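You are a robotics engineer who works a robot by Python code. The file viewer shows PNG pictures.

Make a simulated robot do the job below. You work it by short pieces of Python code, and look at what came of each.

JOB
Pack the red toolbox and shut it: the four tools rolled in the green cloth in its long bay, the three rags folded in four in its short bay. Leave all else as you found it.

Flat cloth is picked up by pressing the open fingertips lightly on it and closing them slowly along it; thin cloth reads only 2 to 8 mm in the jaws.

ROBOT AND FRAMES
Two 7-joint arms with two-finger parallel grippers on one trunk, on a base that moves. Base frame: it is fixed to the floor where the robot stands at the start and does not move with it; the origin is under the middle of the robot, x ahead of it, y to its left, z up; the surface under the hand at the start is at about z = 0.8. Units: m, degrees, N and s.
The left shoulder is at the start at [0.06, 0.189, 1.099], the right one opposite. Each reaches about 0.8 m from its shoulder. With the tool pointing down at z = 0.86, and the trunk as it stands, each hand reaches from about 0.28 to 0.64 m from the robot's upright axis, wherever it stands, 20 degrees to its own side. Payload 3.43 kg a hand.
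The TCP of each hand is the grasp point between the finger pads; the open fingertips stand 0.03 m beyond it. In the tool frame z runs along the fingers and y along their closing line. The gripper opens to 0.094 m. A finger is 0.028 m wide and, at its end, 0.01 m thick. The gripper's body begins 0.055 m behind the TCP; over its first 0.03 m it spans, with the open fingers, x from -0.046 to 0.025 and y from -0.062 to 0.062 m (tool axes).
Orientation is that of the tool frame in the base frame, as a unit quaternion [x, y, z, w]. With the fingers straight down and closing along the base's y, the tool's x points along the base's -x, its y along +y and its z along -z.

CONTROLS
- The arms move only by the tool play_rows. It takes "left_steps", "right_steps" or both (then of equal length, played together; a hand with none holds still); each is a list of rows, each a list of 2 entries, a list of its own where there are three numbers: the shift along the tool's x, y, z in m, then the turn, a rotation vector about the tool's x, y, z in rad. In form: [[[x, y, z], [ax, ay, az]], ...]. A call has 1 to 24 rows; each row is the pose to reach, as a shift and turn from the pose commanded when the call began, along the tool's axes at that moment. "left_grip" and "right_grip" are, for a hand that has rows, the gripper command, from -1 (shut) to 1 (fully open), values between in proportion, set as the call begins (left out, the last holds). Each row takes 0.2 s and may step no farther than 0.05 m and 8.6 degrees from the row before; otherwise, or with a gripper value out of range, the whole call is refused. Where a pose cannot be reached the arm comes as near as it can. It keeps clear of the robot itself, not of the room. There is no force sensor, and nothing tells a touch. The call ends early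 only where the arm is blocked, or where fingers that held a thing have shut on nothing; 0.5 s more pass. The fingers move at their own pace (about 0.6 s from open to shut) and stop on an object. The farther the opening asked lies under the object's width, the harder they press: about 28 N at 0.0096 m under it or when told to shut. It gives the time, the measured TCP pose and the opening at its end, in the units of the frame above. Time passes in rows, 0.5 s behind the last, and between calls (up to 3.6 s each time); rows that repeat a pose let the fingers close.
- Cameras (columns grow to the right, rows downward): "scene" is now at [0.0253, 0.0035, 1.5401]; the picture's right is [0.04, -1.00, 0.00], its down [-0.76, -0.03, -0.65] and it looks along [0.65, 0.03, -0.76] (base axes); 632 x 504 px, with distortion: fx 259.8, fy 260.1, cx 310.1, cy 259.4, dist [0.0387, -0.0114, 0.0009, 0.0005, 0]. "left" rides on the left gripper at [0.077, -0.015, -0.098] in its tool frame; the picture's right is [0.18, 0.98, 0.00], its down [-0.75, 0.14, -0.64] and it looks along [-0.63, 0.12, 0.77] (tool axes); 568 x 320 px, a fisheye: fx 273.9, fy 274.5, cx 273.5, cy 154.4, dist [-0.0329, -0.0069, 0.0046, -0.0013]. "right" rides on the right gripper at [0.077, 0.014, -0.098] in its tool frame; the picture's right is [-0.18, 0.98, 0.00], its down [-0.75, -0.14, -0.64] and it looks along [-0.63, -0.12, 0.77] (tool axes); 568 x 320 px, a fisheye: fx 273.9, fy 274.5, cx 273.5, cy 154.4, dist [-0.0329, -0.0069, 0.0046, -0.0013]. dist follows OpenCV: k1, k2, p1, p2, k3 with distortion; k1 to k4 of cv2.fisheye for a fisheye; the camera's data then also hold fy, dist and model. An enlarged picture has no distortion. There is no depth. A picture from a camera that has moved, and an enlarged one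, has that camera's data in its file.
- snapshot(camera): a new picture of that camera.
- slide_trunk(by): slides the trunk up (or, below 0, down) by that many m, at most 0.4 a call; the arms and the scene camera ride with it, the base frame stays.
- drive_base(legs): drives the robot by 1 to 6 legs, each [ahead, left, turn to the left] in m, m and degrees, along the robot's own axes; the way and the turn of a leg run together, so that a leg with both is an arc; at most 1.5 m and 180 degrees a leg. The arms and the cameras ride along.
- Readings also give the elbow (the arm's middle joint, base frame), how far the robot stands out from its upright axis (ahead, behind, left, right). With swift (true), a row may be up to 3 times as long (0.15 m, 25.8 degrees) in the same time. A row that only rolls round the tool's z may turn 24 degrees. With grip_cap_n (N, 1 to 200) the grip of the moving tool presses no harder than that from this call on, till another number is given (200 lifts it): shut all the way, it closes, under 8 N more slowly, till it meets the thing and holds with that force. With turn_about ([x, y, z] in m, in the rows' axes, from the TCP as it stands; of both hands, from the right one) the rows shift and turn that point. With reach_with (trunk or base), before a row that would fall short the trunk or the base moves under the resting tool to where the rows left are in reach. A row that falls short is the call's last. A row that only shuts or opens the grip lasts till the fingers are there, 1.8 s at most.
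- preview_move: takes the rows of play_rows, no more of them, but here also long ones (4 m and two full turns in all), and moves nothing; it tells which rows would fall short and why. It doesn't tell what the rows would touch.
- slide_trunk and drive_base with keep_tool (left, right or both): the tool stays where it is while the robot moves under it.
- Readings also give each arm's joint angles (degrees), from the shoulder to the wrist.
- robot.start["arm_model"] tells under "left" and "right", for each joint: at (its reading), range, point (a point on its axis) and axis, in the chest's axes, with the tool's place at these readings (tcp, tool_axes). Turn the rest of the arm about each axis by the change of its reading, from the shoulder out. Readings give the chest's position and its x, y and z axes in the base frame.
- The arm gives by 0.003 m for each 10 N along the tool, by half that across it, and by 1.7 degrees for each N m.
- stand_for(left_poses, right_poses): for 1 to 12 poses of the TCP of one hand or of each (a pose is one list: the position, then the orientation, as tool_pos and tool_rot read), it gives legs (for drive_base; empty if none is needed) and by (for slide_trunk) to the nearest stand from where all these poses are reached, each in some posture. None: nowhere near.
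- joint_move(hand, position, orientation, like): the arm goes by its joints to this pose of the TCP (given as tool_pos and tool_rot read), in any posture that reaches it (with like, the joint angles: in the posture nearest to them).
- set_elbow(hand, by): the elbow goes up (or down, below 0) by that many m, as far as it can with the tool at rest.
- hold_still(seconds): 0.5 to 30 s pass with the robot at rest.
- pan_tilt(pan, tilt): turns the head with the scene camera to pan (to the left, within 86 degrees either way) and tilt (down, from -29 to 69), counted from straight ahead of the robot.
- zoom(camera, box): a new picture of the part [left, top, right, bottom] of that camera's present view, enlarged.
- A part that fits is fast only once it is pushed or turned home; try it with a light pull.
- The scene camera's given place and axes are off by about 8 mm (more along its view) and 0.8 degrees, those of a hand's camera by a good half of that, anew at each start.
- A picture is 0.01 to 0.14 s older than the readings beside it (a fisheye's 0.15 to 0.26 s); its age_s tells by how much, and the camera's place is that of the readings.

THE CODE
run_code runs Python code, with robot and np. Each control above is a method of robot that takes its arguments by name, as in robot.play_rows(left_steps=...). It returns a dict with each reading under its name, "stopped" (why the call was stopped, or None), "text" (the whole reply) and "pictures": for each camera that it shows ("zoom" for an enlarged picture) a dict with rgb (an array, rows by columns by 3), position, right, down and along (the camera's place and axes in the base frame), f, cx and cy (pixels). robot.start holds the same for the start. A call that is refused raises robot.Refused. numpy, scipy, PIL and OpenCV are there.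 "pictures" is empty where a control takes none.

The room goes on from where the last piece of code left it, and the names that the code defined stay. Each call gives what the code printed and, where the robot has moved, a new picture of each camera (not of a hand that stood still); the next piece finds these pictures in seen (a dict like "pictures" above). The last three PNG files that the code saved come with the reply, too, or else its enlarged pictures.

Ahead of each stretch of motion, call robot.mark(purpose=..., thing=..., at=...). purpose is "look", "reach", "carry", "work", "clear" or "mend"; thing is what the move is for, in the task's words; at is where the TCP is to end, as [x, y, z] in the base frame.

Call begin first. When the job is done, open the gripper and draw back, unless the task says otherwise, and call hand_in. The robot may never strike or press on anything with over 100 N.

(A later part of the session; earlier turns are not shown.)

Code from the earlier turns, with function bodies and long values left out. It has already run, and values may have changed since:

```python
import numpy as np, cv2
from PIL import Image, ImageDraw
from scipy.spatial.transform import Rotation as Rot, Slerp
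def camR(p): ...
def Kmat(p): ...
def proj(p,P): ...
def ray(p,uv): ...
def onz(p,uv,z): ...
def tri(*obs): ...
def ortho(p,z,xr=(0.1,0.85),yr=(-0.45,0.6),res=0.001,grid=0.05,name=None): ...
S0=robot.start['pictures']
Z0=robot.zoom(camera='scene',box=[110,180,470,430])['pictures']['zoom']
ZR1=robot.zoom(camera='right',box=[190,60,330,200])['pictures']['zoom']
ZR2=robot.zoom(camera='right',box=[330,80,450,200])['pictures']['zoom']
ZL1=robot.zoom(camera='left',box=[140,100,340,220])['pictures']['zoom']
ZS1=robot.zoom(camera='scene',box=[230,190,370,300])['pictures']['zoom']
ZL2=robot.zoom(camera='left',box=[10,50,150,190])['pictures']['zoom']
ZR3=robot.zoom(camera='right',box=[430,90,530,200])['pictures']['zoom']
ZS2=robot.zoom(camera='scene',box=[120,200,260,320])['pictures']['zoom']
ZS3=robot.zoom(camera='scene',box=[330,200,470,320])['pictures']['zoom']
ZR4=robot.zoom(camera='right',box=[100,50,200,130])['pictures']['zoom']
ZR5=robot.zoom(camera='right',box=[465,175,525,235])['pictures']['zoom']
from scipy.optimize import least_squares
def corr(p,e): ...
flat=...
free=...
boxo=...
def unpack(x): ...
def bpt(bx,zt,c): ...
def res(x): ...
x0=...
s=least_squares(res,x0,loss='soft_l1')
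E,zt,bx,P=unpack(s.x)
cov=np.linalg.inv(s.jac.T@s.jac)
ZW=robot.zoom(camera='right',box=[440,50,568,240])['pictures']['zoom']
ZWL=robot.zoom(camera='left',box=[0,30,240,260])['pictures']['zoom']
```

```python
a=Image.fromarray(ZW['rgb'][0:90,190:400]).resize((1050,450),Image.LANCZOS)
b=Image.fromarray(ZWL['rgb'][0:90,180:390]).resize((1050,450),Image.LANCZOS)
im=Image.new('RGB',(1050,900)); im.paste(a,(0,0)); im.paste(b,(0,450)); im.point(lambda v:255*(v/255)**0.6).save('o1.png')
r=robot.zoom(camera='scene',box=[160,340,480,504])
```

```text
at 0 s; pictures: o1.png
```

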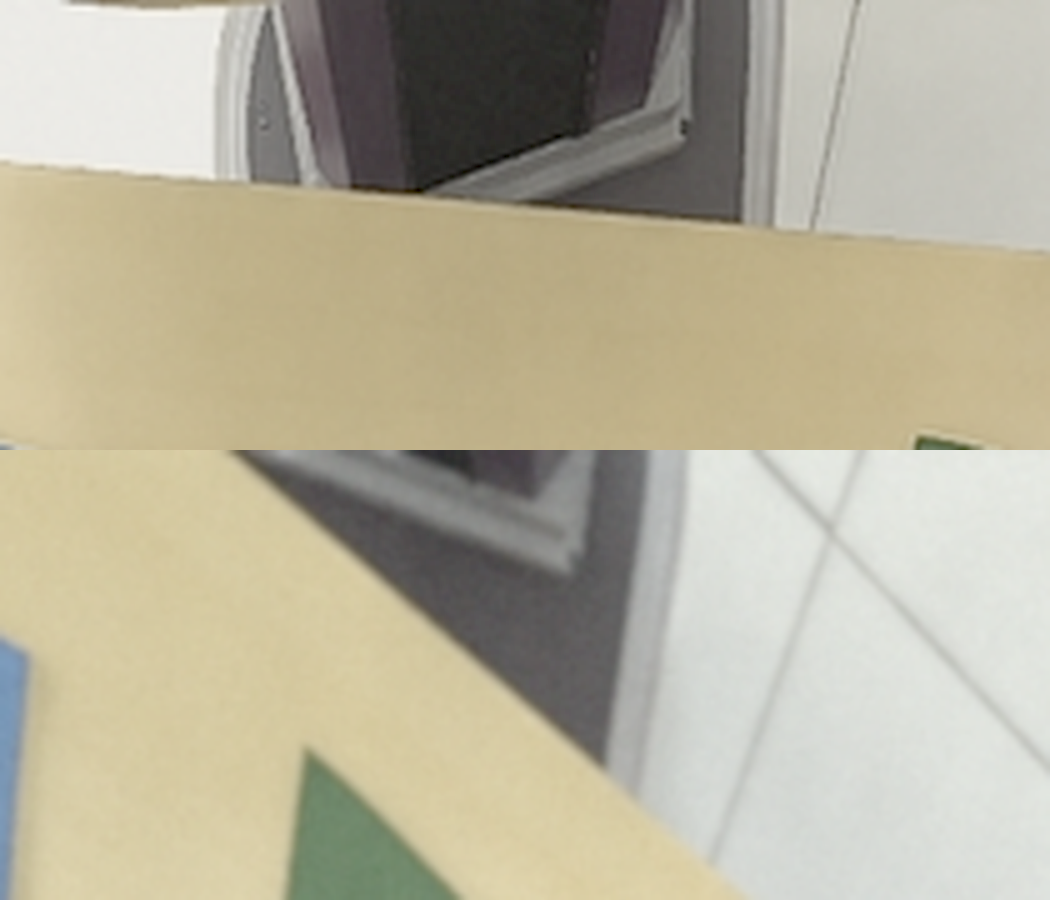

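```python
pr,pl=corr(ZW,E['r']),corr(ZWL,E['l'])
print('collar corner',tri((pr,(326.6,25.4)),(pl,(294.6,21))))
print('column corner',tri((pr,(190+645/5,105/5)),(pl,(180+535/5,45/5))))
print('black corner',tri((pr,(190+585/5,133/5)),(pl,(180+472/5,32/5))))
src2 = r'''
from scipy.optimize import least_squares
AM=robot.start['arm_model']
def fk(h,q,pts=False):
    m=AM[h]; R=np.eye(3); t=np.zeros(3); P=[]
    for i in range(7):
        a=np.array(m['axis'][i]); a=a/np.linalg.norm(a); p=np.array(m['point'][i])
        P.append(R@p+t)
        Ri=Rot.from_rotvec(a*np.radians(q[i]-m['at'][i])).as_matrix()
        t=R@(p-Ri@p)+t; R=R@Ri
    T=R@np.array(m['tcp'])+t; A=R@np.array(m['tool_axes']).T
    return (T,A,np.array(P)) if pts else (T,A)
def ik(h,pos,R,chest,q0=None,hd=0.0):
    """pos,R in base frame; chest=(x,y,z), hd heading deg"""
    C=Rot.from_euler('z',hd,degrees=True).as_matrix(); p=C.T@(np.array(pos)-chest); Rm=C.T@R
    rg=np.array(AM[h]['range']); q0=np.clip(np.array(AM[h]['at'] if q0 is None else q0,float),rg[:,0]+.5,rg[:,1]-.5)
    def f(q):
        T,A=fk(h,q); return np.r_[(T-p)*1000,Rot.from_matrix(Rm.T@A).as_rotvec()*300,(q-q0)*0.003]
    s=least_squares(f,q0,bounds=(rg[:,0],rg[:,1]),max_nfev=60)
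    return s.x,np.linalg.norm(s.fun[:3]),np.degrees(np.linalg.norm(s.fun[3:6])/300)
'''
open('/workdir/h2.py','w').write(src2); exec(src2)
print(fk('left',AM['left']['at']))
Rd=np.diag([-1.,1,-1])
for cz in (1.0,1.05,1.1,1.2,1.3,1.4):
    ok=[x for x in np.arange(0.1,0.75,0.02) if ik('left',[x,0.189,0.835],Rd,np.array([0,0,cz]))[1]<1]
    print(cz,min(ok),max(ok))
```

```text
collar corner (array([-0.0999,  0.1317,  0.2542]), [0.0017, 0.0017])
column corner (array([-0.1068,  0.1033,  0.2688]), [0.0012, 0.0012])
black corner (array([-0.1033,  0.0627,  0.27  ]), [0.0022, 0.0022])
(array([ 0.3712,  0.1785, -0.0243]), array([[-1.    , -0.0041,  0.0076],
       [-0.0041,  1.    ,  0.0007],
       [-0.0076,  0.0007, -1.    ]]))
1.0 0.2 0.56
1.05 0.16000000000000003 0.6000000000000001
1.1 0.1 0.6000000000000001
1.2 0.1 0.6200000000000001
1.3 0.1 0.5800000000000001
1.4 0.1 0.5200000000000001
at 0 s; pictures: none, as the robot has not moved
```

```python
src3 = r'''
ZT=0.802
Zv=np.array([0,0,1.])
def UV(a): a=np.radians(a); return np.array([np.cos(a),np.sin(a),0]),np.array([-np.sin(a),np.cos(a),0])
TA=-13.3; U,V=UV(TA)
def T(u,v,h=0): return U*u+V*v+Zv*(ZT+h)
def toT(p): p=np.asarray(p); return np.stack([p@U,p@V,p[...,2]-ZT],-1)
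def Rzy(z,y):
    z=np.array(z,float); z/=np.linalg.norm(z); y=np.array(y,float); y=y-z*(y@z); y/=np.linalg.norm(y)
    return np.stack([np.cross(y,z),y,z],1)
def Rdown(yaw):
    """fingers down; yaw 0 (table frame): closing along v, camera on the robot's side"""
    return Rzy(-Zv,UV(TA+yaw)[1])
def rot(axis,deg): a=np.array(axis,float); return Rot.from_rotvec(a/np.linalg.norm(a)*np.radians(deg)).as_matrix()
ST={}; CMD={}
def upd(r,sync=('left','right')):
    ST.update({k:v for k,v in r.items() if k not in('pictures',)})
    for h in sync: CMD[h]=meas(h)
def meas(h): return np.array(ST[h+'_tool_pos'],float),Rot.from_quat(ST[h+'_tool_rot']).as_matrix()
def ang(A,B): return np.degrees(np.linalg.norm(Rot.from_matrix(A.T@B).as_rotvec()))
def lerp(a,b,t): return (a[0]+(b[0]-a[0])*t, a[1]@Rot.from_rotvec(Rot.from_matrix(a[1].T@b[1]).as_rotvec()*t).as_matrix())
def dense(wps,blend=0.04,n=30):
    """polyline through poses, corners rounded"""
    out=[wps[0]]; cur=wps[0]
    for i in range(1,len(wps)):
        b=wps[i]
        if i<len(wps)-1 and blend>0:
            c=wps[i+1]; d1=np.linalg.norm(b[0]-wps[i-1][0])+1e-9; d2=np.linalg.norm(c[0]-b[0])+1e-9
            p=lerp(b,wps[i-1],min(0.5,blend/d1)); q=lerp(b,c,min(0.5,blend/d2))
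            out+=[lerp(cur,p,t) for t in np.linspace(0,1,n)[1:]]
            out+=[lerp(lerp(p,b,t),lerp(b,q,t),t) for t in np.linspace(0,1,n)[1:]]; cur=q
        else:
            out+=[lerp(cur,b,t) for t in np.linspace(0,1,n)[1:]]; cur=b
    return out
def cost(D,step,dang):
    return np.r_[0,np.cumsum([max(np.linalg.norm(b[0]-a[0])/step,ang(a[1],b[1])/dang)+1e-9 for a,b in zip(D,D[1:])])]
def prof(n,ease):
    w=np.ones(n)
    if ease and n>=3: w[0]=0.6; w[-1]=0.45
    if ease and n>=6: w[-2]=0.8
    return np.cumsum(w)/w.sum()
def nrows(c,ease):
    n=max(1,int(np.ceil(c)))
    while np.diff(np.r_[0,prof(n,ease)]).max()*c>1.0001: n+=1
    return n
def sample(D,C,n,ease):
    out=[]
    for s in prof(n,ease)*C[-1]:
        i=min(max(np.searchsorted(C,s),1),len(C)-1); out.append(lerp(D[i-1],D[i],min(1,(s-C[i-1])/(C[i]-C[i-1]))))
    return out
def plan(step=0.045,dang=8.0,blend=0.04,ease=True,sync=False,start=None,**hw):
    Ds={h:dense([(start or CMD)[h]]+[(np.array(p,float),R) for p,R in w],blend) for h,w in hw.items() if w}
    Cs={h:cost(D,step,dang) for h,D in Ds.items()}
    if sync:
        C=np.r_[0,np.cumsum(np.max([np.diff(c) for c in Cs.values()],0))]; Cs={h:C for h in Cs}
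    n=max(nrows(c[-1],ease) for c in Cs.values())
    return {h:sample(Ds[h],Cs[h],n,ease) for h in Ds}
def torows(h,ps,base=None):
    p0,R0=base or CMD[h]
    return [[[float(x) for x in R0.T@(p-p0)],[float(x) for x in Rot.from_matrix(R0.T@R).as_rotvec()]] for p,R in ps]
def grip(w): return float(np.clip(2*w/0.094-1,-1,1))
def show():
    for h in ('left','right'):
        p,R=meas(h); print(h,'T',toT(p),'w',ST[h+'_width'],'q',ST[h+'_joint angles'])
    b=ST['robot x, y, heading']; print('t',ST['clock'],'base T',toT([b[0],b[1],ZT])[:2],b[2],'chest z',ST['chest position'][2],'stopped',ST['stopped'])
def play(P,lw=None,rw=None,contact=False,quiet=False,**kw):
    n=len(next(iter(P.values()))); k=int(np.ceil(n/24)); cuts=np.linspace(0,n,k+1).round().astype(int)
    for a,b in zip(cuts,cuts[1:]):
        args={h+'_steps':torows(h,ps[a:b]) for h,ps in P.items()}
        if lw is not None: args['left_grip']=grip(lw)
        if rw is not None: args['right_grip']=grip(rw)
        r=robot.play_rows(**args,**kw); upd(r,())
        for h in P: CMD[h]=P[h][b-1]
        err={h:(meas(h)[0]-CMD[h][0],ang(meas(h)[1],CMD[h][1])) for h in P}
        if r['stopped'] or any(np.linalg.norm(e[0])>0.012 for e in err.values()):
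            print('!!',r['text']); upd(r,tuple(P)); return r
    if not quiet:
        print('err',{h:(e[0].round(4).tolist(),round(e[1],2)) for h,e in err.items()}); show()
    if not contact: upd(r,tuple(P))
    return r
def prev(P):
    n=len(next(iter(P.values()))); idx=np.unique(np.linspace(0,n-1,min(n,24)).round().astype(int))
    r=robot.preview_move(**{h+'_steps':torows(h,[ps[i] for i in idx]) for h,ps in P.items()})
    print(r['text']); return r
def legto(u,v,hd):
    """one arc leg from the present base pose to table-frame (u,v), heading hd (base frame deg)"""
    b=ST['robot x, y, heading']; d=T(u,v)[:2]-np.array(b[:2]); a=np.radians(b[2])
    return [float(d@[np.cos(a),np.sin(a)]),float(d@[-np.sin(a),np.cos(a)]),float(hd-b[2])]
def mark(purpose,thing,at): robot.mark(purpose=purpose,thing=thing,at=[float(x) for x in at])
CK={'scene':'s','left':'l','right':'r'}
def snap(c): return corr(robot.snapshot(camera=c)['pictures'][c],E[CK[c]])
def zoom(c,box): return corr(robot.zoom(camera=c,box=[int(x) for x in box])['pictures']['zoom'],E[CK[c]])
def orthoT(p,h=0.0,ur=(0.1,0.85),vr=(-0.32,0.76),res=0.001,grid=0.05,name=None,pts=None,gain=1):
    us=np.arange(ur[1],ur[0],-res); vs=np.arange(vr[1],vr[0],-res); A,B=np.meshgrid(us,vs,indexing='ij')
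    W=A[...,None]*U+B[...,None]*V+Zv*(ZT+h); uv=proj(p,W).astype(np.float32)
    im=cv2.remap(np.ascontiguousarray(p['rgb']),uv[...,0],uv[...,1],cv2.INTER_CUBIC)
    if gain!=1: im=(255*(im/255.)**(1/gain)).astype(np.uint8)
    if grid:
        ov=im.copy(); us_=np.arange(np.ceil(ur[0]/grid)*grid,ur[1],grid); vs_=np.arange(np.ceil(vr[0]/grid)*grid,vr[1],grid)
        for x in us_: r=int(round((ur[1]-x)/res)); cv2.line(ov,(0,r),(im.shape[1],r),(255,255,255),1)
        for y in vs_: c=int(round((vr[1]-y)/res)); cv2.line(ov,(c,0),(c,im.shape[0]),(255,255,255),1)
        im=cv2.addWeighted(im,0.78,ov,0.22,0)
        for x in us_: r=int(round((ur[1]-x)/res)); cv2.putText(im,'%.2f'%x,(2,r+4),0,0.4,(255,0,0),1)
        for y in vs_: c=int(round((vr[1]-y)/res)); cv2.putText(im,'%.2f'%y,(c-16,11),0,0.38,(255,0,0),1)
    for q in (pts if pts is not None else []): cv2.drawMarker(im,(int(round((vr[1]-q[1])/res)),int(round((ur[1]-q[0])/res))),(255,0,255),0,10,1)
    if name: Image.fromarray(im).save(name)
    return im
'''
open('/workdir/h3.py','w').write(src3); exec(src3)
upd(robot.start); show()
BA=-15.3; Ub,Vb=UV(BA); B0=np.array([0.578,0.069,ZT])
def B(a,b,h=0): return B0+Ub*a+Vb*b+Zv*h
def lidpose(th,ph,hinge=(0.212,0.096),tip=0.006,zt_=0.097,b=0.0):
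    # point between the fingertips' last cm rides with the tab
    r=np.array([-0.018-hinge[0],zt_-hinge[1]]); t=np.radians(th)
    c=np.array(hinge)+np.array([r[0]*np.cos(t)+r[1]*np.sin(t),-r[0]*np.sin(t)+r[1]*np.cos(t)])
    p=np.radians(ph); z=Ub*np.cos(p)-Zv*np.sin(p); y=Zv*np.cos(p)+Ub*np.sin(p)
    return B(c[0],b,c[1])-z*(0.03-0.018+tip),Rzy(z,y)
for u0 in (0.10,0.14,0.17):
  for cz in (1.2,1.25,1.3):
    ch=T(u0,0); ch[2]=cz; q=np.array([0,0,10,130,0,-60,90.]); out=[]
    for th,ph in [(-1,8),(0,8),(20,20),(40,40),(60,55),(80,70),(100,80),(110,85)]:
        p,R=lidpose(max(th,0),ph)
        if th<0: p=p-Ub*0.05
        q,e,ea=ik('left',p,R,ch,q,BA); out.append(round(e+ea))
        if th in(0,100): out.append(q.round().astype(int).tolist())
    print(u0,cz,out)
```

```text
left T [0.3215 0.2598 0.2711] w 0.0941 q [-1.9, 0.5, 11.9, 112.6, -0.1, 54.7, 2.2]
right T [ 0.3471 -0.0168  0.2764] w 0.0941 q [-18.6, -4.2, 12.5, 116.3, 0.2, 55.3, 18.3]
t 0.0 base T [ 0.0011 -0.0006] 0.0 chest z 1.0985 stopped None
0.1 1.2 [0, 0, [11, 49, 75, 82, -11, -108, -95], 0, 0, 0, 0, 39, [3, 58, -12, 61, 1, 55, -93], 70]
0.1 1.25 [0, 0, [11, 64, 70, 73, -11, -108, -95], 0, 0, 0, 0, 28, [3, 65, -12, 58, 1, 55, -93], 61]
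0.1 1.3 [0, 0, [11, 80, 59, 68, -11, -108, -95], 0, 0, 0, 0, 19, [3, 71, -12, 53, 1, 55, -93], 54]
0.14 1.2 [0, 0, [14, 44, 87, 78, -15, -110, -97], 0, 0, 0, 0, 23, [3, 54, -12, 69, 1, 55, -93], 52]
0.14 1.25 [0, 0, [14, 61, 81, 68, -15, -111, -97], 0, 0, 0, 0, 10, [3, 60, -12, 65, 1, 55, -93], 41]
0.14 1.3 [0, 0, [14, 78, 70, 62, -15, -111, -98], 0, 0, 0, 0, 0, [3, 65, -9, 59, 1, 55, -93], 33]
0.17 1.2 [0, 0, [19, 46, 90, 79, -21, -115, -102], 0, 0, 0, 0, 12, [3, 50, -12, 75, 1, 55, -93], 40]
0.17 1.25 [0, 0, [19, 61, 86, 66, -20, -114, -101], 0, 0, 0, 0, 0, [3, 49, 3, 64, 1, 55, -93], 28]
0.17 1.3 [0, 0, [19, 80, 72, 63, -21, -115, -102], 0, 0, 0, 0, 0, [3, 52, 4, 66, 1, 48, -93], 18]
at 0 s; pictures: none, as the robot has not moved
```

```python
def legto(u,v,hd):
    b=ST['robot x, y, heading']; d=T(u,v)[:2]-np.array(b[:2]); th=np.radians(hd-b[2]); a=np.radians(b[2])+th/2
    k=1 if abs(th)<1e-6 else (th/2)/np.sin(th/2)
    return [float(k*d@[np.cos(a),np.sin(a)]),float(k*d@[-np.sin(a),np.cos(a)]),float(hd-b[2])]
mark('reach','red toolbox lid',lidpose(0,10)[0])
r=robot.slide_trunk(by=0.2); upd(r); show()
leg=legto(0.14,0.0,-14.5); print(leg)
r=robot.drive_base(legs=[leg]); upd(r); print(r['text']); show()
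```

```text
left T [0.3223 0.2597 0.4706] w 0.0941 q [-1.9, 0.8, 11.4, 112.8, 0.0, 54.6, 2.2]
right T [ 0.3468 -0.0174  0.4758] w 0.0941 q [-18.5, -4.2, 12.4, 116.5, 0.2, 55.3, 18.2]
t 2.9 base T [ 0.0011 -0.0006] 0.0 chest z 1.298 stopped None
[0.13859603615350363, -0.014113089859798384, -14.5]
clock: 4.9
left_tool_pos: [0.5438, 0.0478, 1.2729]
left_tool_rot: [0.123, 0.992, 0.0, 0.002]
left_width: 0.0941
left_joint angles: [-1.9, 0.7, 11.4, 112.8, 0.0, 54.8, 2.1]
left_elbow: [0.309, 0.117, 1.6051]
right_tool_pos: [0.4371, -0.2087, 1.2781]
right_tool_rot: [0.124, 0.992, 0.002, -0.001]
right_width: 0.0941
right_joint angles: [-18.6, -4.1, 12.3, 116.4, 0.2, 55.4, 18.3]
right_elbow: [0.193, -0.2257, 1.6092]
trunk travel left (down, up): [-0.87, 0.12]
robot x, y, heading: [0.1357, -0.0347, -14.5]
stands out: [0.42, 0.24, 0.26, 0.27]
chest position: [0.1392, -0.0325, 1.298]
chest axes: [[0.9683, -0.2497, -0.0015], [0.2497, 0.9683, 0.0001], [0.0014, -0.0005, 1.0]]
head pan, tilt: [2.2, 49.6]
left T [0.5182 0.1716 0.4709] w 0.0941 q [-1.9, 0.7, 11.4, 112.8, 0.0, 54.8, 2.1]
right T [ 0.4734 -0.1025  0.4761] w 0.0941 q [-18.6, -4.1, 12.3, 116.4, 0.2, 55.4, 18.3]
t 4.9 base T [ 0.14   -0.0026] -14.5 chest z 1.298 stopped None
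at 5 s; pictures: scene, right, left
```

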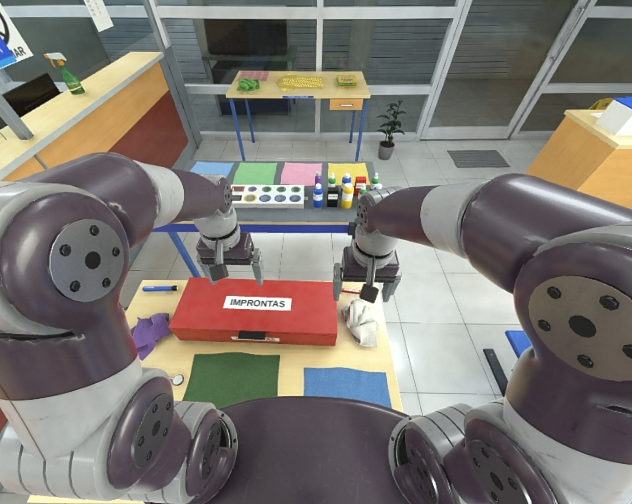

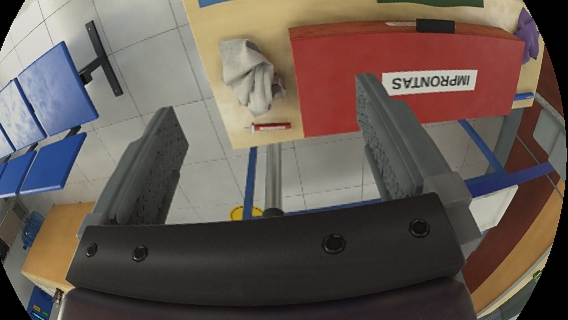

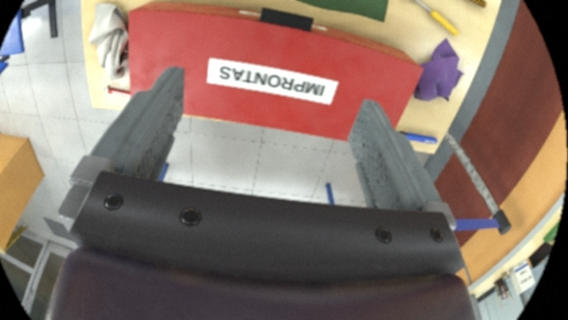

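```python
S1=dict(seen)
def rz(c,box): return robot.zoom(camera=c,box=box)['pictures']['zoom']
A1=rz('scene',[125,265,265,375]); A2=rz('scene',[255,270,395,380]); A3=rz('right',[190,0,330,150])
```

```text
at 5 s; pictures: 029_zoom.png, 030_zoom.png, 031_zoom.png
```

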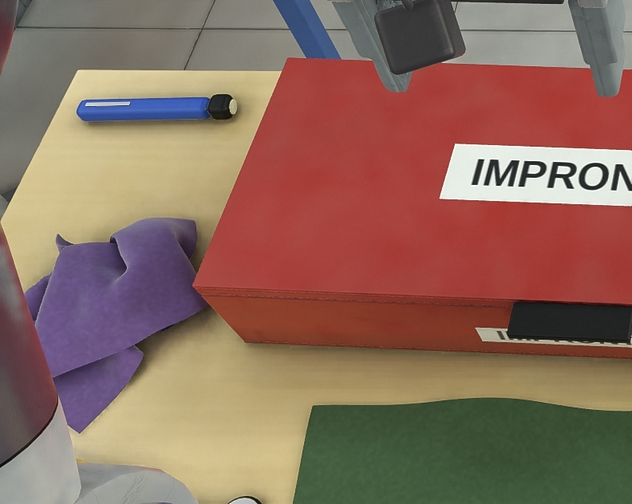

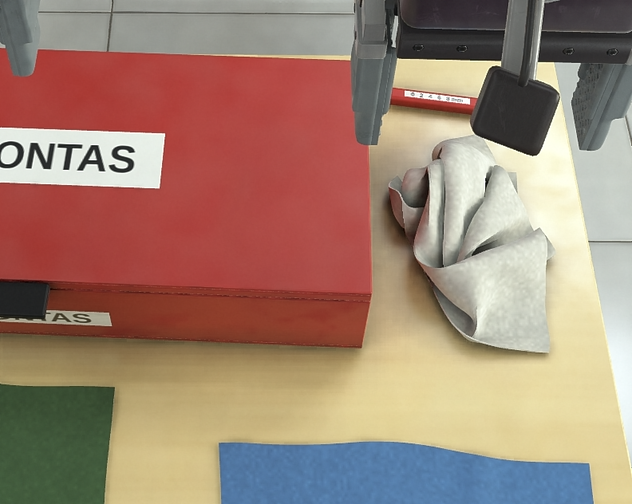

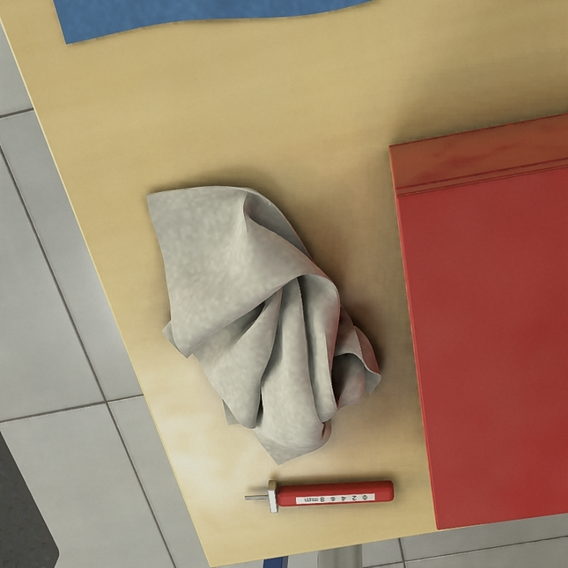

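```python
A4=rz('right',[370,0,480,100]); A5=rz('left',[240,0,340,100]); A6=rz('left',[365,20,485,165])
```

```text
at 5 s; pictures: 032_zoom.png, 033_zoom.png, 034_zoom.png
```

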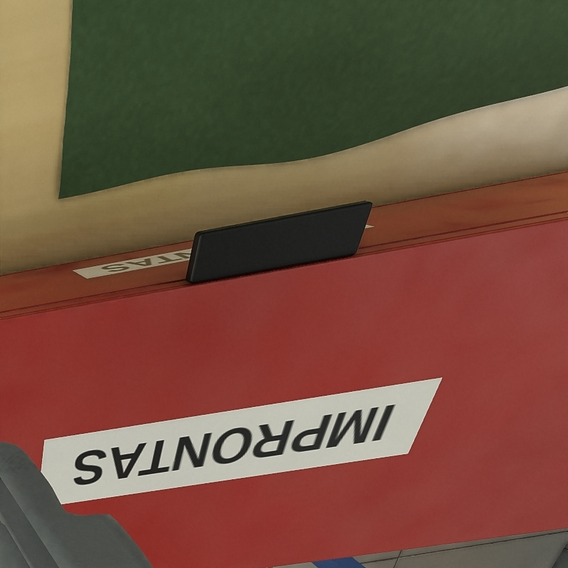

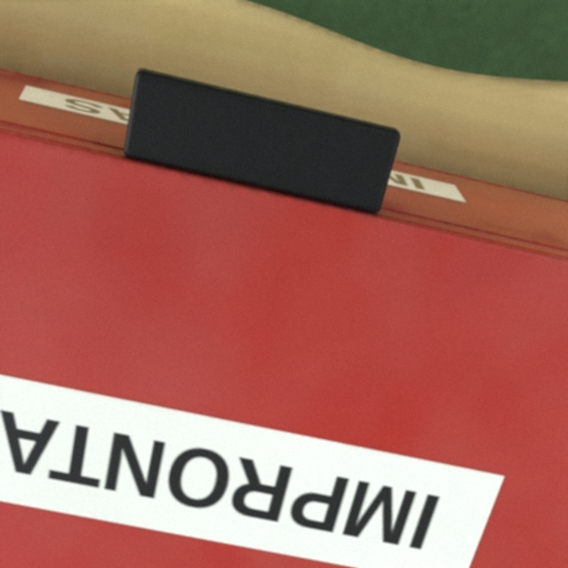

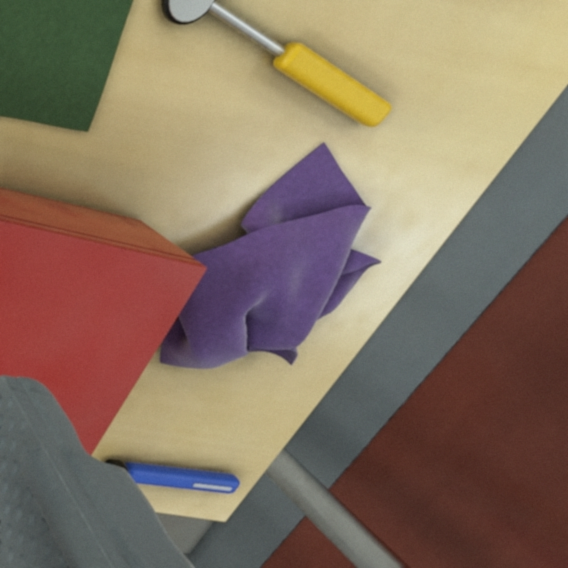

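```python
flat['bFL']+=[('s',A2,(219,443))]
flat['gFL']+=[('s',A1,(312,406)),('l',A6,(89,131))]
flat['gFR']+=[('s',A2,(115,387)),('r',A4,(58,199))]
flat['bFR']+=[('s',A2,(589,463)),('r',A3,(67,45))]
flat['tFR']+=[('r',A3,(211,566))]
flat['tFL']+=[('s',A1,(77,70)),('l',A6,(226,521))]
free['lLb']+=[('s',A1,(483,341)),('l',A5,(458,185))]; free['lLt']+=[('s',A1,(475,328)),('l',A5,(466,202))]
free['lRb']+=[('s',A2,(111,326)),('r',A4,(73,270)),('l',A5,(26,86))]; free['lRt']+=[('s',A2,(109,312)),('r',A4,(86,279)),('l',A5,(19,99))]
free['tabLF']+=[('l',A5,(400,131)),('r',A4,(373,204)),('s',A1,(508,334))]; free['tabLB']+=[('l',A5,(379,211)),('r',A4,(355,254)),('s',A1,(515,301))]
free['tabRF']=[('l',A5,(139,71)),('r',A4,(199,234)),('s',A2,(46,316)),('s',ZS1,(343,329))]
free['tabRB']=[('l',A5,(125,155)),('r',A4,(189,282)),('s',A2,(49,283)),('s',ZS1,(353,301))]
free['pur']+=[('s',A1,(80,433)),('l',A6,(324,143))]; free['pur2']+=[('l',A6,(381,262))]
free['wh']+=[('s',A2,(549,352)),('r',A3,(147,195))]
free['topLB']=[('s',A1,(455,144)),('r',A4,(409,453)),('s',ZS1,(204,136))]
free['topLF']=[('s',A1,(440,198)),('r',A4,(442,378)),('s',ZS1,(180,177)),('l',A5,(505,476))]
free['topRF']=[('s',A2,(160,188)),('r',A4,(45,440)),('s',ZS1,(485,242))]
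boxo[0][1].extend([('s',A2,(362,347)),('r',A3,(389,146))]); boxo[1][1].extend([('s',A2,(372,294)),('r',A3,(397,196))])
boxo[2][1].extend([('s',A1,(245,342))]); boxo[3][1].extend([('s',A1,(192,286)),('l',A6,(207,267))]); boxo[4][1].extend([('s',A1,(288,58))]); boxo[5][1].extend([('r',A3,(437,529))])
x0=np.r_[np.zeros(18),0.8,0.58,0.06,-0.26,0.2,0.57,0.1]
for k,o in flat.items(): x0=np.r_[x0,onz(o[0][1],o[0][2],0.8)[:2]]
for k,o in free.items(): x0=np.r_[x0,onz(o[0][1],o[0][2],0.85)]
s=least_squares(res,x0,loss='soft_l1'); E,zt,bx,P=unpack(s.x)
cov=np.linalg.inv(s.jac.T@s.jac); print('rms',np.sqrt(np.mean(s.fun**2)),np.abs(s.fun).max(),'zt',zt,np.sqrt(cov[18,18])); print(E); print('box',bx,np.degrees(bx[2]),np.sqrt(np.diag(cov))[19:25]); 
for k in P: print(k,P[k],toT(P[k]))
```

```text
rms 0.5567196771993949 2.0267135287289824 zt 0.8091314935781114 0.0032945336365173645
{'s': array([ 0.0011,  0.0048,  0.0008, -0.0038,  0.0043,  0.0027]), 'l': array([-0.001 ,  0.0036, -0.0016,  0.0047,  0.0076, -0.0022]), 'r': array([ 0.0027,  0.0006,  0.0042, -0.0034, -0.0058, -0.0099])}
box [ 0.5751  0.0687 -0.261   0.2089  0.5688  0.1036] -14.953885190702632 [0.003  0.0034 0.0038 0.0011 0.0019 0.0007]
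bFL [ 0.4534 -0.0787  0.8101] [0.4594 0.0278 0.0081]
gFL [0.5835 0.2874 0.8101] [0.5018 0.4139 0.0081]
gFR [ 0.5134 -0.008   0.8101] [0.5015 0.1104 0.0081]
bFR [ 0.379  -0.349   0.8101] [ 0.4491 -0.2525  0.0081]
tFR [ 0.7372 -0.4621  0.8101] [ 0.8237 -0.2802  0.0081]
tFL [0.9646 0.5244 0.8101] [0.8181 0.7322 0.0081]
lLb [0.596  0.1508 0.8364] [0.5453 0.2838 0.0344]
lLt [0.5963 0.1507 0.8608] [0.5456 0.2839 0.0588]
lRb [ 0.5521 -0.0132  0.8364] [0.5404 0.1141 0.0344]
lRt [ 0.5524 -0.0135  0.8609] [0.5407 0.1139 0.0589]
tabLF [0.5609 0.1178 0.9095] [0.5188 0.2437 0.1075]
tabLB [0.5853 0.1117 0.9098] [0.5439 0.2433 0.1078]
pur [0.6011 0.4614 0.8094] [0.4789 0.5873 0.0074]
pur2 [0.6864 0.5338 0.8263] [0.5451 0.6774 0.0243]
wh [ 0.4655 -0.3516  0.8114] [ 0.5339 -0.235   0.0094]
tabRF [0.5384 0.032  0.909 ] [0.5166 0.155  0.107 ]
tabRB [0.5623 0.0256 0.91  ] [0.5413 0.1542 0.108 ]
topLB [0.7294 0.1508 0.9162] [0.6752 0.3145 0.1142]
topLF [0.6824 0.1635 0.9153] [0.6265 0.3161 0.1133]
topRF [ 0.6196 -0.068   0.9169] [0.6186 0.0764 0.1149]
at 5 s; pictures: none, as the robot has not moved
```

```python
ZT=0.808; BA=-14.95; Ub,Vb=UV(BA); B0=np.array([0.5751,0.0687,ZT]); BD=0.209; BL=0.569
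def lidpose(th,ph,hinge=(0.209,0.095),zt_=0.098,b=0.0,back=0.0):
    r=np.array([-0.016-hinge[0],zt_-hinge[1]]); t=np.radians(th)
    c=np.array(hinge)+np.array([r[0]*np.cos(t)+r[1]*np.sin(t),-r[0]*np.sin(t)+r[1]*np.cos(t)])
    p=np.radians(ph); z=Ub*np.cos(p)-Zv*np.sin(p); y=Zv*np.cos(p)+Ub*np.sin(p)
    return B(c[0],b,c[1])-z*(0.03-0.010+back),Rzy(z,y)
g=lidpose(0,12); pre=lidpose(0,12,back=0.04)
print(toT(g[0]),toT(pre[0]))
Pl=plan(left=[(pre[0]+Zv*0.09-Ub*0.0,pre[1]),pre],blend=0.06)
print(len(Pl['left'])); prev(Pl);
```

```text
[0.5083 0.2002 0.1022] [0.4692 0.2013 0.1105]
17
left hand would fall short: row 10, 11, 12, 13, 14, 15, 16, 17 (row 10: joint 2, 6 at its end (1 is at the shoulder); short by 0.005 m and 2.0 degrees; another posture of the arm reaches the last pose; with reach_with the robot looks for a place from which the rows are in reach)
at 5 s; pictures: scene
```

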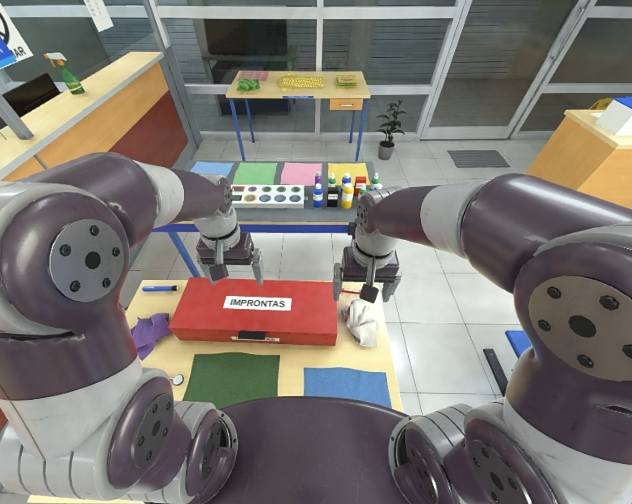

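```python
def wristpath(a,b,n=8,lag=1.0,bulge=np.zeros(3)):
    wa=a[0]-a[1][:,2]*0.205; wb=b[0]-b[1][:,2]*0.205; out=[]
    for t in np.linspace(0,1,n+1)[1:]:
        R=lerp(a,b,t**lag)[1]; out.append((wa+(wb-wa)*t+bulge*4*t*(1-t)+R[:,2]*0.205,R))
    return out
def chest(): return np.array(ST['chest position']),ST['robot x, y, heading'][2]
def ikpath(h,ps,q=None,verbose=True):
    ch,hd=chest(); q=ST[h+'_joint angles'] if q is None else q
    for p,R in ps:
        q,e,ea=ik(h,p,R,ch,q,hd)
        if verbose: print(toT(p),q.round().astype(int),round(e,1),round(ea,1))
    return q
g=lidpose(0,15); pre=lidpose(0,15,back=0.035)
W=wristpath(CMD['left'],pre,lag=1.0)
ikpath('left',W)
Pl=plan(left=W); print(len(Pl['left'])); prev(Pl);
```

```text
[0.5165 0.199  0.4052] [ -1  -1  20 121 -12  33   2] 0.0 0.0
[0.5173 0.2205 0.3519] [  0 -11  45 116 -42  18  21] 0.0 0.0
[0.5187 0.2353 0.3043] [   0  -18   66  111 -113   16   81] 0.0 0.0
[0.5189 0.2427 0.2616] [   2  -18   83  105 -150   31  108] 0.0 0.0
[0.5161 0.2424 0.2225] [   3  -10   95   96 -164   51  110] 0.3 0.1
[0.5087 0.2349 0.1857] [   0   -1   95   89 -164   55  103] 29.4 8.0
[0.4952 0.2208 0.1494] [  -4    8   95   81 -164   55   96] 60.8 17.0
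[0.4748 0.2011 0.1122] [  -9   21   95   68 -164   55   88] 91.2 25.4
16
left hand would fall short: row 11, 12, 13, 14, 15, 16 (row 11: joint 3, 5, 6 at its end (1 is at the shoulder); short by 0.021 m and 8.0 degrees; another posture of the arm reaches the last pose; with reach_with the robot looks for a place from which the rows are in reach)
at 5 s; pictures: scene
```

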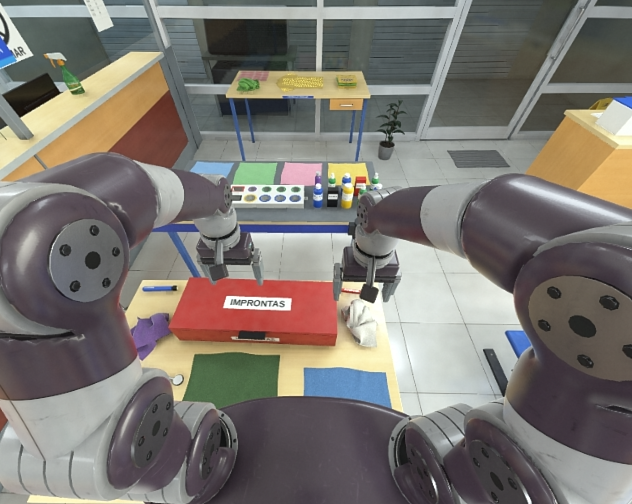

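```python
def fkw(h,q):
    ch,hd=chest(); C=rot(Zv,hd); T_,A=fk(h,q); return ch+C@T_,C@A
def jointpath(h,goal,qg,n=10):
    ch,hd=chest(); q0=np.array(ST[h+'_joint angles']); q1,e,ea=ik(h,goal[0],goal[1],ch,qg,hd); print('goal q',q1.round(),e,ea)
    W=[fkw(h,q0+(q1-q0)*t) for t in np.linspace(0,1,n+1)[1:-1]]+[goal]
    return W
W=jointpath('left',pre,[14,78,70,62,-15,-105,-98])
ikpath('left',W)
Pl=plan(left=W); print(len(Pl['left'])); prev(Pl);
```

```text
goal q [  16.   68.   77.   73.  -17. -111. -101.] 6.654093386920161e-05 6.619675848833269e-06
[0.5712 0.1834 0.41  ] [  0   8  16 110  -2  38  -8] 0.0 0.0
[0.6128 0.1961 0.3525] [  2  16  21 107  -4  21 -18] 0.0 0.0
[0.641  0.2072 0.2957] [  4  24  25 105  -7   4 -27] 0.0 0.0
[0.6549 0.2155 0.2419] [  5  31  32 101  -6 -13 -40] 0.0 0.0
[0.6545 0.2201 0.1938] [  7  38  38  97  -8 -30 -50] 0.0 0.0
[0.6404 0.221  0.1536] [  9  44  45  93 -10 -47 -60] 0.0 0.0
[0.6135 0.2185 0.1239] [ 11  51  51  89 -12 -63 -70] 0.0 0.0
[0.5756 0.2135 0.1063] [ 13  58  58  85 -14 -80 -81] 0.0 0.0
[0.5287 0.2073 0.1023] [ 14  64  65  81 -16 -96 -91] 0.0 0.0
[0.4748 0.2011 0.1122] [  16   70   73   76  -17 -113 -101] 0.0 0.0
17
every row is in reach
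at 5 s; pictures: scene
```

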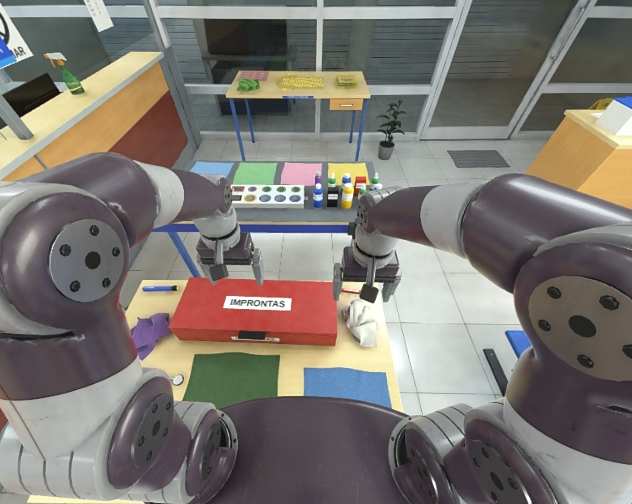

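```python
def Rpr(yaw,pitch,roll):
    """fingers point along base-frame heading yaw, pitch deg below level; roll 0: closing line level, camera below/behind"""
    a,b=UV(yaw); p=np.radians(pitch); z=a*np.cos(p)-Zv*np.sin(p)
    return Rzy(z,b)@rot(Zv,roll)
print(ang(Rpr(BA,15,90),pre[1]),ang(Rpr(BA,15,-90),pre[1]),ang(Rpr(BA,90,0),CMD['left'][1]))
p0=CMD['left'][0]
W=[(p0+(pre[0]-p0)*t,Rpr(BA,90-75*t**1.5,90*t)) for t in np.linspace(0,1,11)[1:]]
ikpath('left',W)
Pl=plan(left=W); print(len(Pl['left'])); prev(Pl);
```

```text
1.2667511979888904e-14 180.0 0.8454030827222977
[0.5139 0.1746 0.4296] [ -1   0  15 117   0  45  -8] 0.0 0.0
[0.5095 0.1775 0.3944] [ -1  -1  20 122   0  32 -18] 0.0 0.0
[0.5052 0.1805 0.3591] [  0  -1  26 126   0  17 -28] 0.0 0.0
[0.5008 0.1834 0.3238] [  1   2  29 132  -8  -2 -29] 0.0 0.0
[0.4965 0.1864 0.2886] [  2   4  40 132  -2 -23 -45] 0.0 0.0
[0.4922 0.1893 0.2533] [  3   9  53 128  -3 -44 -55] 0.0 0.0
[0.4878 0.1923 0.218 ] [  5  16  66 119  -4 -65 -65] 0.0 0.0
[0.4835 0.1952 0.1828] [  7  27  78 104  -6 -83 -76] 0.0 0.0
[0.4791 0.1982 0.1475] [ 11  43  85  86 -11 -97 -88] 0.0 0.0
[0.4748 0.2011 0.1122] [  16   63   85   66  -17 -108 -100] 0.0 0.0
17
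left hand would fall short: row 12, 13, 14, 15, 16, 17 (row 12: the arm would meet the robot's body; short by 0.023 m and 8.0 degrees; another posture of the arm reaches the last pose; with reach_with the robot looks for a place from which the rows are in reach)
at 5 s; pictures: scene
```

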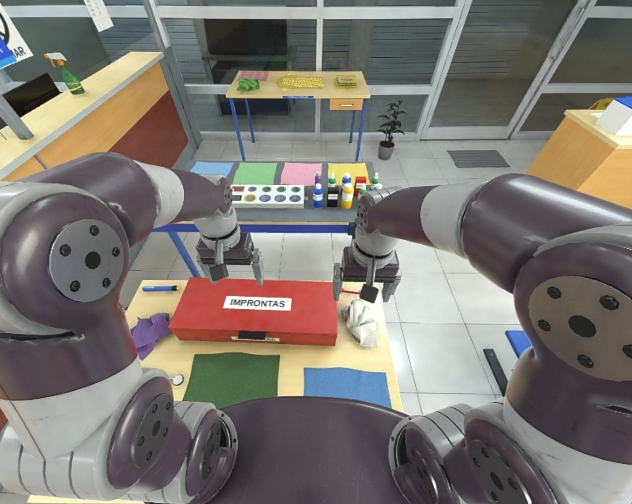

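```python
g=lidpose(0,18); pre=lidpose(0,18,back=0.035)
W=[(p0+(pre[0]-p0)*t+Ub*0.04*np.sin(np.pi*t),Rpr(BA,90-72*t**1.9,90*t)) for t in np.linspace(0,1,11)[1:]]
ikpath('left',W)
Pl=plan(left=W); print(len(Pl['left'])); prev(Pl);
```

```text
[0.5263 0.1742 0.4299] [ -1   4  15 114   0  47  -8] 0.0 0.0
[0.5332 0.1768 0.3949] [ -1   6  18 115   0  38 -18] 0.0 0.0
[0.5378 0.1795 0.3599] [  0   7  22 117   0  26 -27] 0.0 0.0
[0.5392 0.1823 0.3249] [  0   8  28 119   1  12 -38] 0.0 0.0
[0.5369 0.1852 0.2899] [  1  10  34 122  -6  -5 -41] 0.0 0.0
[0.5307 0.1882 0.255 ] [  2  12  44 122  -3 -25 -54] 0.0 0.0
[0.5207 0.1913 0.22  ] [  3  17  56 118  -3 -47 -64] 0.0 0.0
[0.5076 0.1945 0.185 ] [  5  26  68 109  -5 -70 -74] 0.0 0.0
[0.4922 0.1978 0.15  ] [  9  40  79  93  -8 -90 -86] 0.0 0.0
[0.4756 0.2011 0.115 ] [  15   61   83   72  -16 -106  -99] 0.0 0.0
17
left hand would fall short: row 13, 14, 15, 16, 17 (row 13: the arm would meet the robot's body; short by 0.005 m and 2.0 degrees; another posture of the arm reaches the last pose; with reach_with the robot looks for a place from which the rows are in reach)
at 5 s; pictures: scene
```

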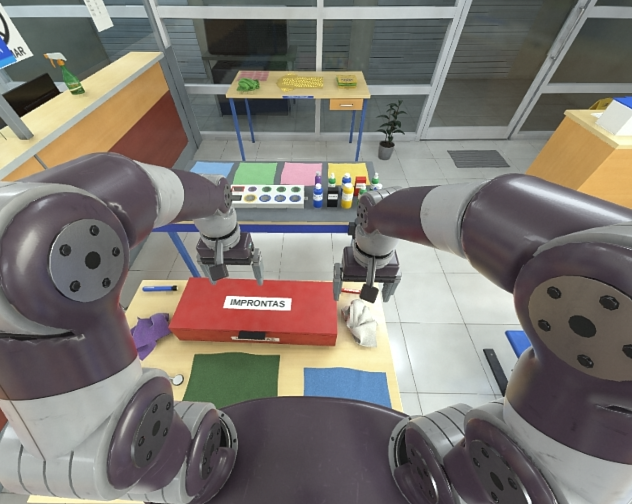

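```python
def gpts(h,w):
    P=[]
    for s in(-1,1):
        for x in(-0.014,0.014):
            for z,t in((0.03,0.01),(0.01,0.012),(-0.005,0.018),(-0.03,0.022),(-0.055,0.022)):
                P+=[(x,s*w/2,z),(x,s*(w/2+t),z)]
    for x in(-0.046,-0.01,0.025):
        for y in(-0.062,0,0.062):
            for z in(-0.055,-0.085,-0.12): P.append((x,y,z))
    cy=-0.015 if h=='left' else 0.014
    for dx in(-0.02,0.025):
        for dy in(-0.022,0.022):
            for dz in(-0.03,0.015): P.append((0.077+dx,cy+dy,-0.098+dz))
    return np.array(P)
def toB(p): d=np.asarray(p)-B0; return np.stack([d@Ub,d@Vb,d[...,2]],-1)
def boxdist(Q,lo,hi): d=np.maximum(np.maximum(lo-Q,Q-hi),0); return np.linalg.norm(d,axis=-1)
def clear_shut(h,ps,w):
    G=gpts(h,w); out=[]
    for p,R in ps:
        Q=toB(p+G@R.T); out.append(min(boxdist(Q,np.array([0,-BL/2,0]),np.array([BD,BL/2,0.105])).min(),boxdist(Q,np.array([-0.028,-0.045,0.094]),np.array([0,0.045,0.103])).min(),Q[:,2].min()))
    return np.array(out).round(3)
for bul,ex in((0.06,2.0),(0.075,2.0),(0.06,2.6)):
    W=[(p0+(pre[0]-p0)*t+Ub*bul*np.sin(np.pi*t),Rpr(BA,90-72*t**ex,90*t)) for t in np.linspace(0,1,11)[1:]]
    Pl=plan(left=W); print(bul,ex,clear_shut('left',Pl['left'],0.03)); prev(Pl);
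```

```text
0.06 2.0 [0.314 0.286 0.257 0.228 0.2   0.173 0.148 0.124 0.101 0.081 0.062 0.043 0.026 0.012 0.009 0.013 0.017]
every row is in reach
0.075 2.0 [0.314 0.286 0.256 0.228 0.2   0.173 0.148 0.124 0.101 0.08  0.06  0.043 0.026 0.01  0.006 0.012 0.017]
every row is in reach
0.06 2.6 [0.313 0.285 0.254 0.224 0.194 0.166 0.139 0.114 0.092 0.071 0.052 0.035 0.02  0.011 0.009 0.013 0.017]
every row is in reach
at 5 s; pictures: scene
```

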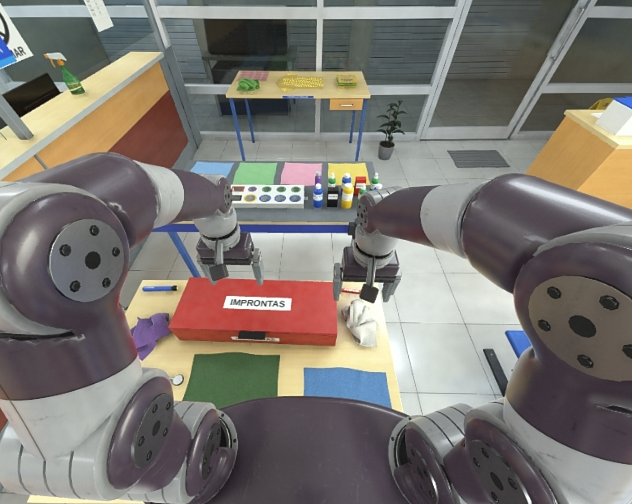

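```python
pre=lidpose(0,18,back=0.04)
W=[(p0+(pre[0]-p0)*t+Ub*0.07*np.sin(np.pi*t**1.2)**2,Rpr(BA,90-72*t**2,90*t)) for t in np.linspace(0,1,11)[1:]]
Pl=plan(left=W); c=clear_shut('left',Pl['left'],0.03); print(c); r=prev(Pl)
if 'every row' in r['text'] and c.min()>0.014:
    mark('reach','red toolbox lid tab',pre[0]); r=play(Pl,lw=0.03)
```

```text
[0.314 0.287 0.258 0.23  0.201 0.174 0.149 0.125 0.102 0.081 0.063 0.044 0.029 0.021 0.018 0.019 0.021]
left hand would fall short: row 13, 14, 15, 16, 17 (row 13: the arm would meet the robot's body; short by 0.006 m and 2.0 degrees; another posture of the arm reaches the last pose; with reach_with the robot looks for a place from which the rows are in reach)
at 5 s; pictures: scene
```

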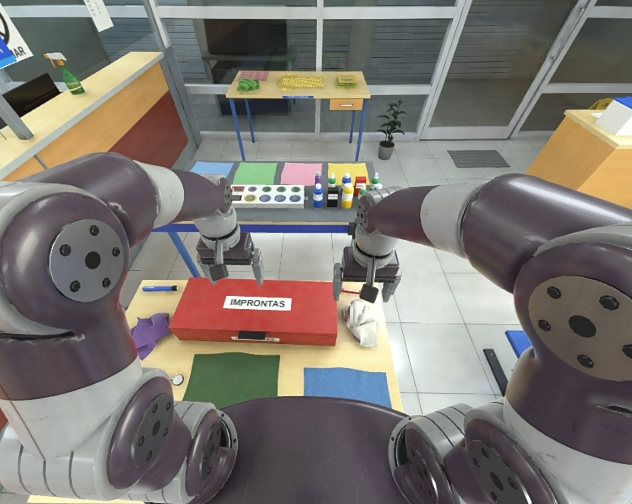

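```python
def ok(P):
    n=len(next(iter(P.values()))); idx=np.unique(np.linspace(0,n-1,min(n,24)).round().astype(int))
    t=robot.preview_move(**{h+'_steps':torows(h,[ps[i] for i in idx]) for h,ps in P.items()})['text']
    if 'every row' not in t: print(t)
    return 'every row' in t
done=False
for bul,ex,sk in ((0.07,2.6,1.3),(0.08,2.6,1.3),(0.08,3.0,1.3),(0.08,2.6,1.5)):
    W=[(p0+(pre[0]-p0)*t+Ub*bul*np.sin(np.pi*t**sk)**2,Rpr(BA,90-72*t**ex,90*t)) for t in np.linspace(0,1,16)[1:]]
    Pl=plan(left=W); c=clear_shut('left',Pl['left'],0.03); print(bul,ex,sk,c.min())
    if c.min()>0.013 and ok(Pl):
        mark('reach','red toolbox lid tab',pre[0]); r=play(Pl,lw=0.03); break
```

```text
0.07 2.6 1.3 0.019
left hand would fall short: row 13, 14, 15, 16, 17 (row 13: the arm would meet the robot's body; short by 0.004 m and 1.0 degrees; another posture of the arm reaches the last pose; with reach_with the robot looks for a place from which the rows are in reach)
0.08 2.6 1.3 0.018
left hand would fall short: row 14, 15, 16, 17 (row 14: the arm would meet the robot's body; short by 0.021 m and 8.0 degrees; another posture of the arm reaches the last pose; with reach_with the robot looks for a place from which the rows are in reach)
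0.08 3.0 1.3 0.019
left hand would fall short: row 14, 15, 16, 17 (row 14: the arm would meet the robot's body; short by 0.02 m and 9.0 degrees; another posture of the arm reaches the last pose; with reach_with the robot looks for a place from which the rows are in reach)
0.08 2.6 1.5 0.017
left hand would fall short: row 14 (row 14: the arm would meet the robot's body; short by 0.017 m and 6.0 degrees; another posture of the arm reaches the last pose; with reach_with the robot looks for a place from which the rows are in reach)
at 5 s; pictures: scene
```

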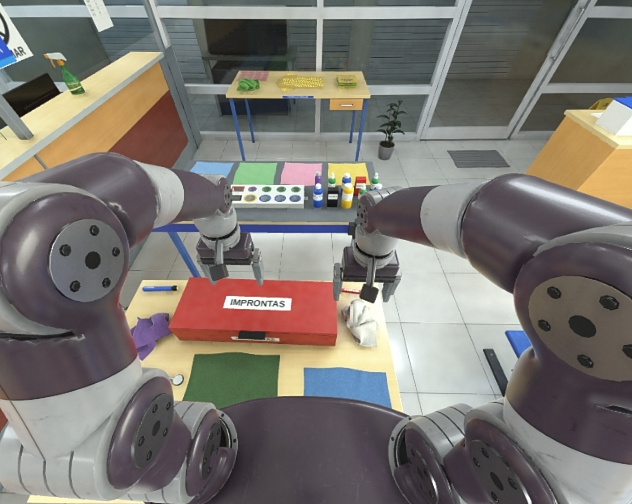

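```python
import io,contextlib
found=None
for um,hm,pm in ((0.50,0.15,48),(0.505,0.15,45),(0.51,0.155,45),(0.495,0.14,45),(0.515,0.16,45),(0.49,0.135,50)):
    W=[(T(0.56,0.185,0.33),Rpr(BA,78,35)),(T(0.55,0.195,0.22),Rpr(BA,64,65)),(T(um,0.2,hm),Rpr(BA,pm,82)),(T(0.478,0.2,0.122),Rpr(BA,32,90)),pre]
    Pl=plan(left=W,blend=0.06); c=clear_shut('left',Pl['left'],0.03); print(um,hm,pm,c.min(),len(c))
    if c.min()>0.013 and ok(Pl): found=Pl; break
if found:
    mark('reach','red toolbox lid tab',pre[0]); r=play(found,lw=0.03)
```

```text
0.5 0.15 48 0.013 17
0.505 0.15 45 0.011 17
0.51 0.155 45 0.01 17
0.495 0.14 45 0.011 17
0.515 0.16 45 0.01 17
0.49 0.135 50 0.014 17
left hand would fall short: row 14 (row 14: the arm would meet the robot's body; short by 0.007 m and 7.0 degrees; another posture of the arm reaches the last pose; with reach_with the robot looks for a place from which the rows are in reach)
at 5 s; pictures: scene
```

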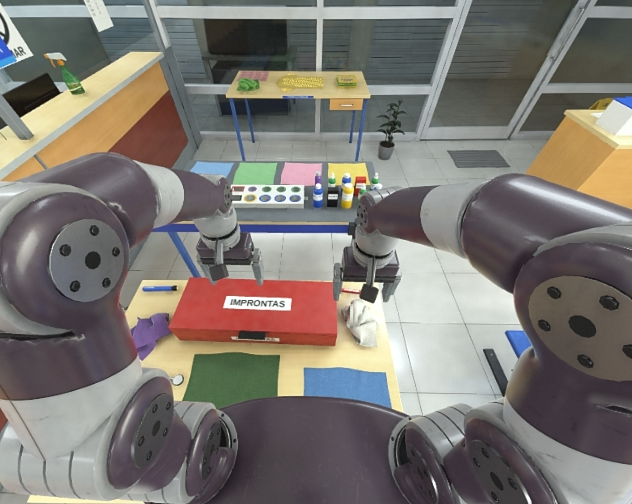

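```python
best=[]
for back in (0.035,0.042):
  pre=lidpose(0,18,back=back)
  for bul in (0.045,0.052,0.06):
    for ex in (2.0,2.3,2.6):
        W=[(p0+(pre[0]-p0)*t+Ub*bul*np.sin(np.pi*t),Rpr(BA,90-72*t**ex,90*t)) for t in np.linspace(0,1,11)[1:]]
        Pl=plan(left=W); c=clear_shut('left',Pl['left'],0.026)
        with contextlib.redirect_stdout(io.StringIO()): o=ok(Pl)
        print(back,bul,ex,c.min(),o)
        if o: best.append((c.min(),back,Pl))
best.sort(key=lambda x:-x[0])
if best and best[0][0]>0.0115:
    pre=lidpose(0,18,back=best[0][1]); mark('reach','red toolbox lid tab',pre[0]); r=play(best[0][2],lw=0.026)
```

```text
0.035 0.045 2.0 0.011 False
0.035 0.045 2.3 0.011 False
0.035 0.045 2.6 0.011 False
0.035 0.052 2.0 0.01 True
0.035 0.052 2.3 0.01 True
0.035 0.052 2.6 0.01 True
0.035 0.06 2.0 0.009 True
0.035 0.06 2.3 0.009 True
0.035 0.06 2.6 0.009 True
0.042 0.045 2.0 0.017 False
0.042 0.045 2.3 0.018 False
0.042 0.045 2.6 0.018 False
0.042 0.052 2.0 0.016 False
0.042 0.052 2.3 0.017 False
0.042 0.052 2.6 0.017 False
0.042 0.06 2.0 0.015 False
0.042 0.06 2.3 0.015 False
0.042 0.06 2.6 0.016 False
at 5 s; pictures: scene
```

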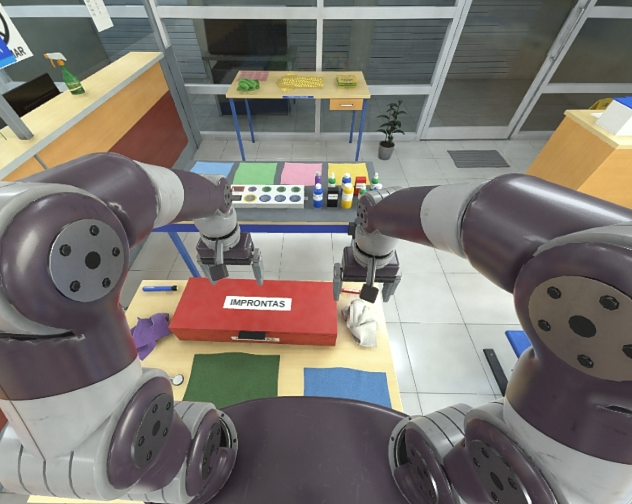

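```python
pre=lidpose(0,18,back=0.035)
W=[(p0+(pre[0]-p0)*t+Ub*0.054*np.sin(np.pi*t),Rpr(BA,90-72*t**2.3,90*t)) for t in np.linspace(0,1,11)[1:]]
Pl=plan(left=W); print(clear_shut('left',Pl['left'],0.026),ok(Pl))
mark('reach','red toolbox lid tab',pre[0]); r=play({'left':Pl['left'][:12]},lw=0.026)
```

```text
[0.314 0.285 0.256 0.226 0.197 0.17  0.144 0.119 0.097 0.077 0.058 0.04  0.024 0.012 0.01  0.013 0.016] True
err {'left': ([-0.0014, -0.0, 0.0012], np.float64(0.23))}
left T [0.5129 0.1942 0.1838] w 0.026 q [4.4, 28.8, 61.3, 112.2, -3.6, -66.4, -74.9]
right T [ 0.4727 -0.102   0.4705] w 0.0941 q [-18.6, -4.7, 13.4, 115.8, 0.2, 55.5, 18.3]
t 8.6 base T [ 0.1399 -0.0026] -14.5 chest z 1.2986 stopped None
at 9 s; pictures: scene, left
```

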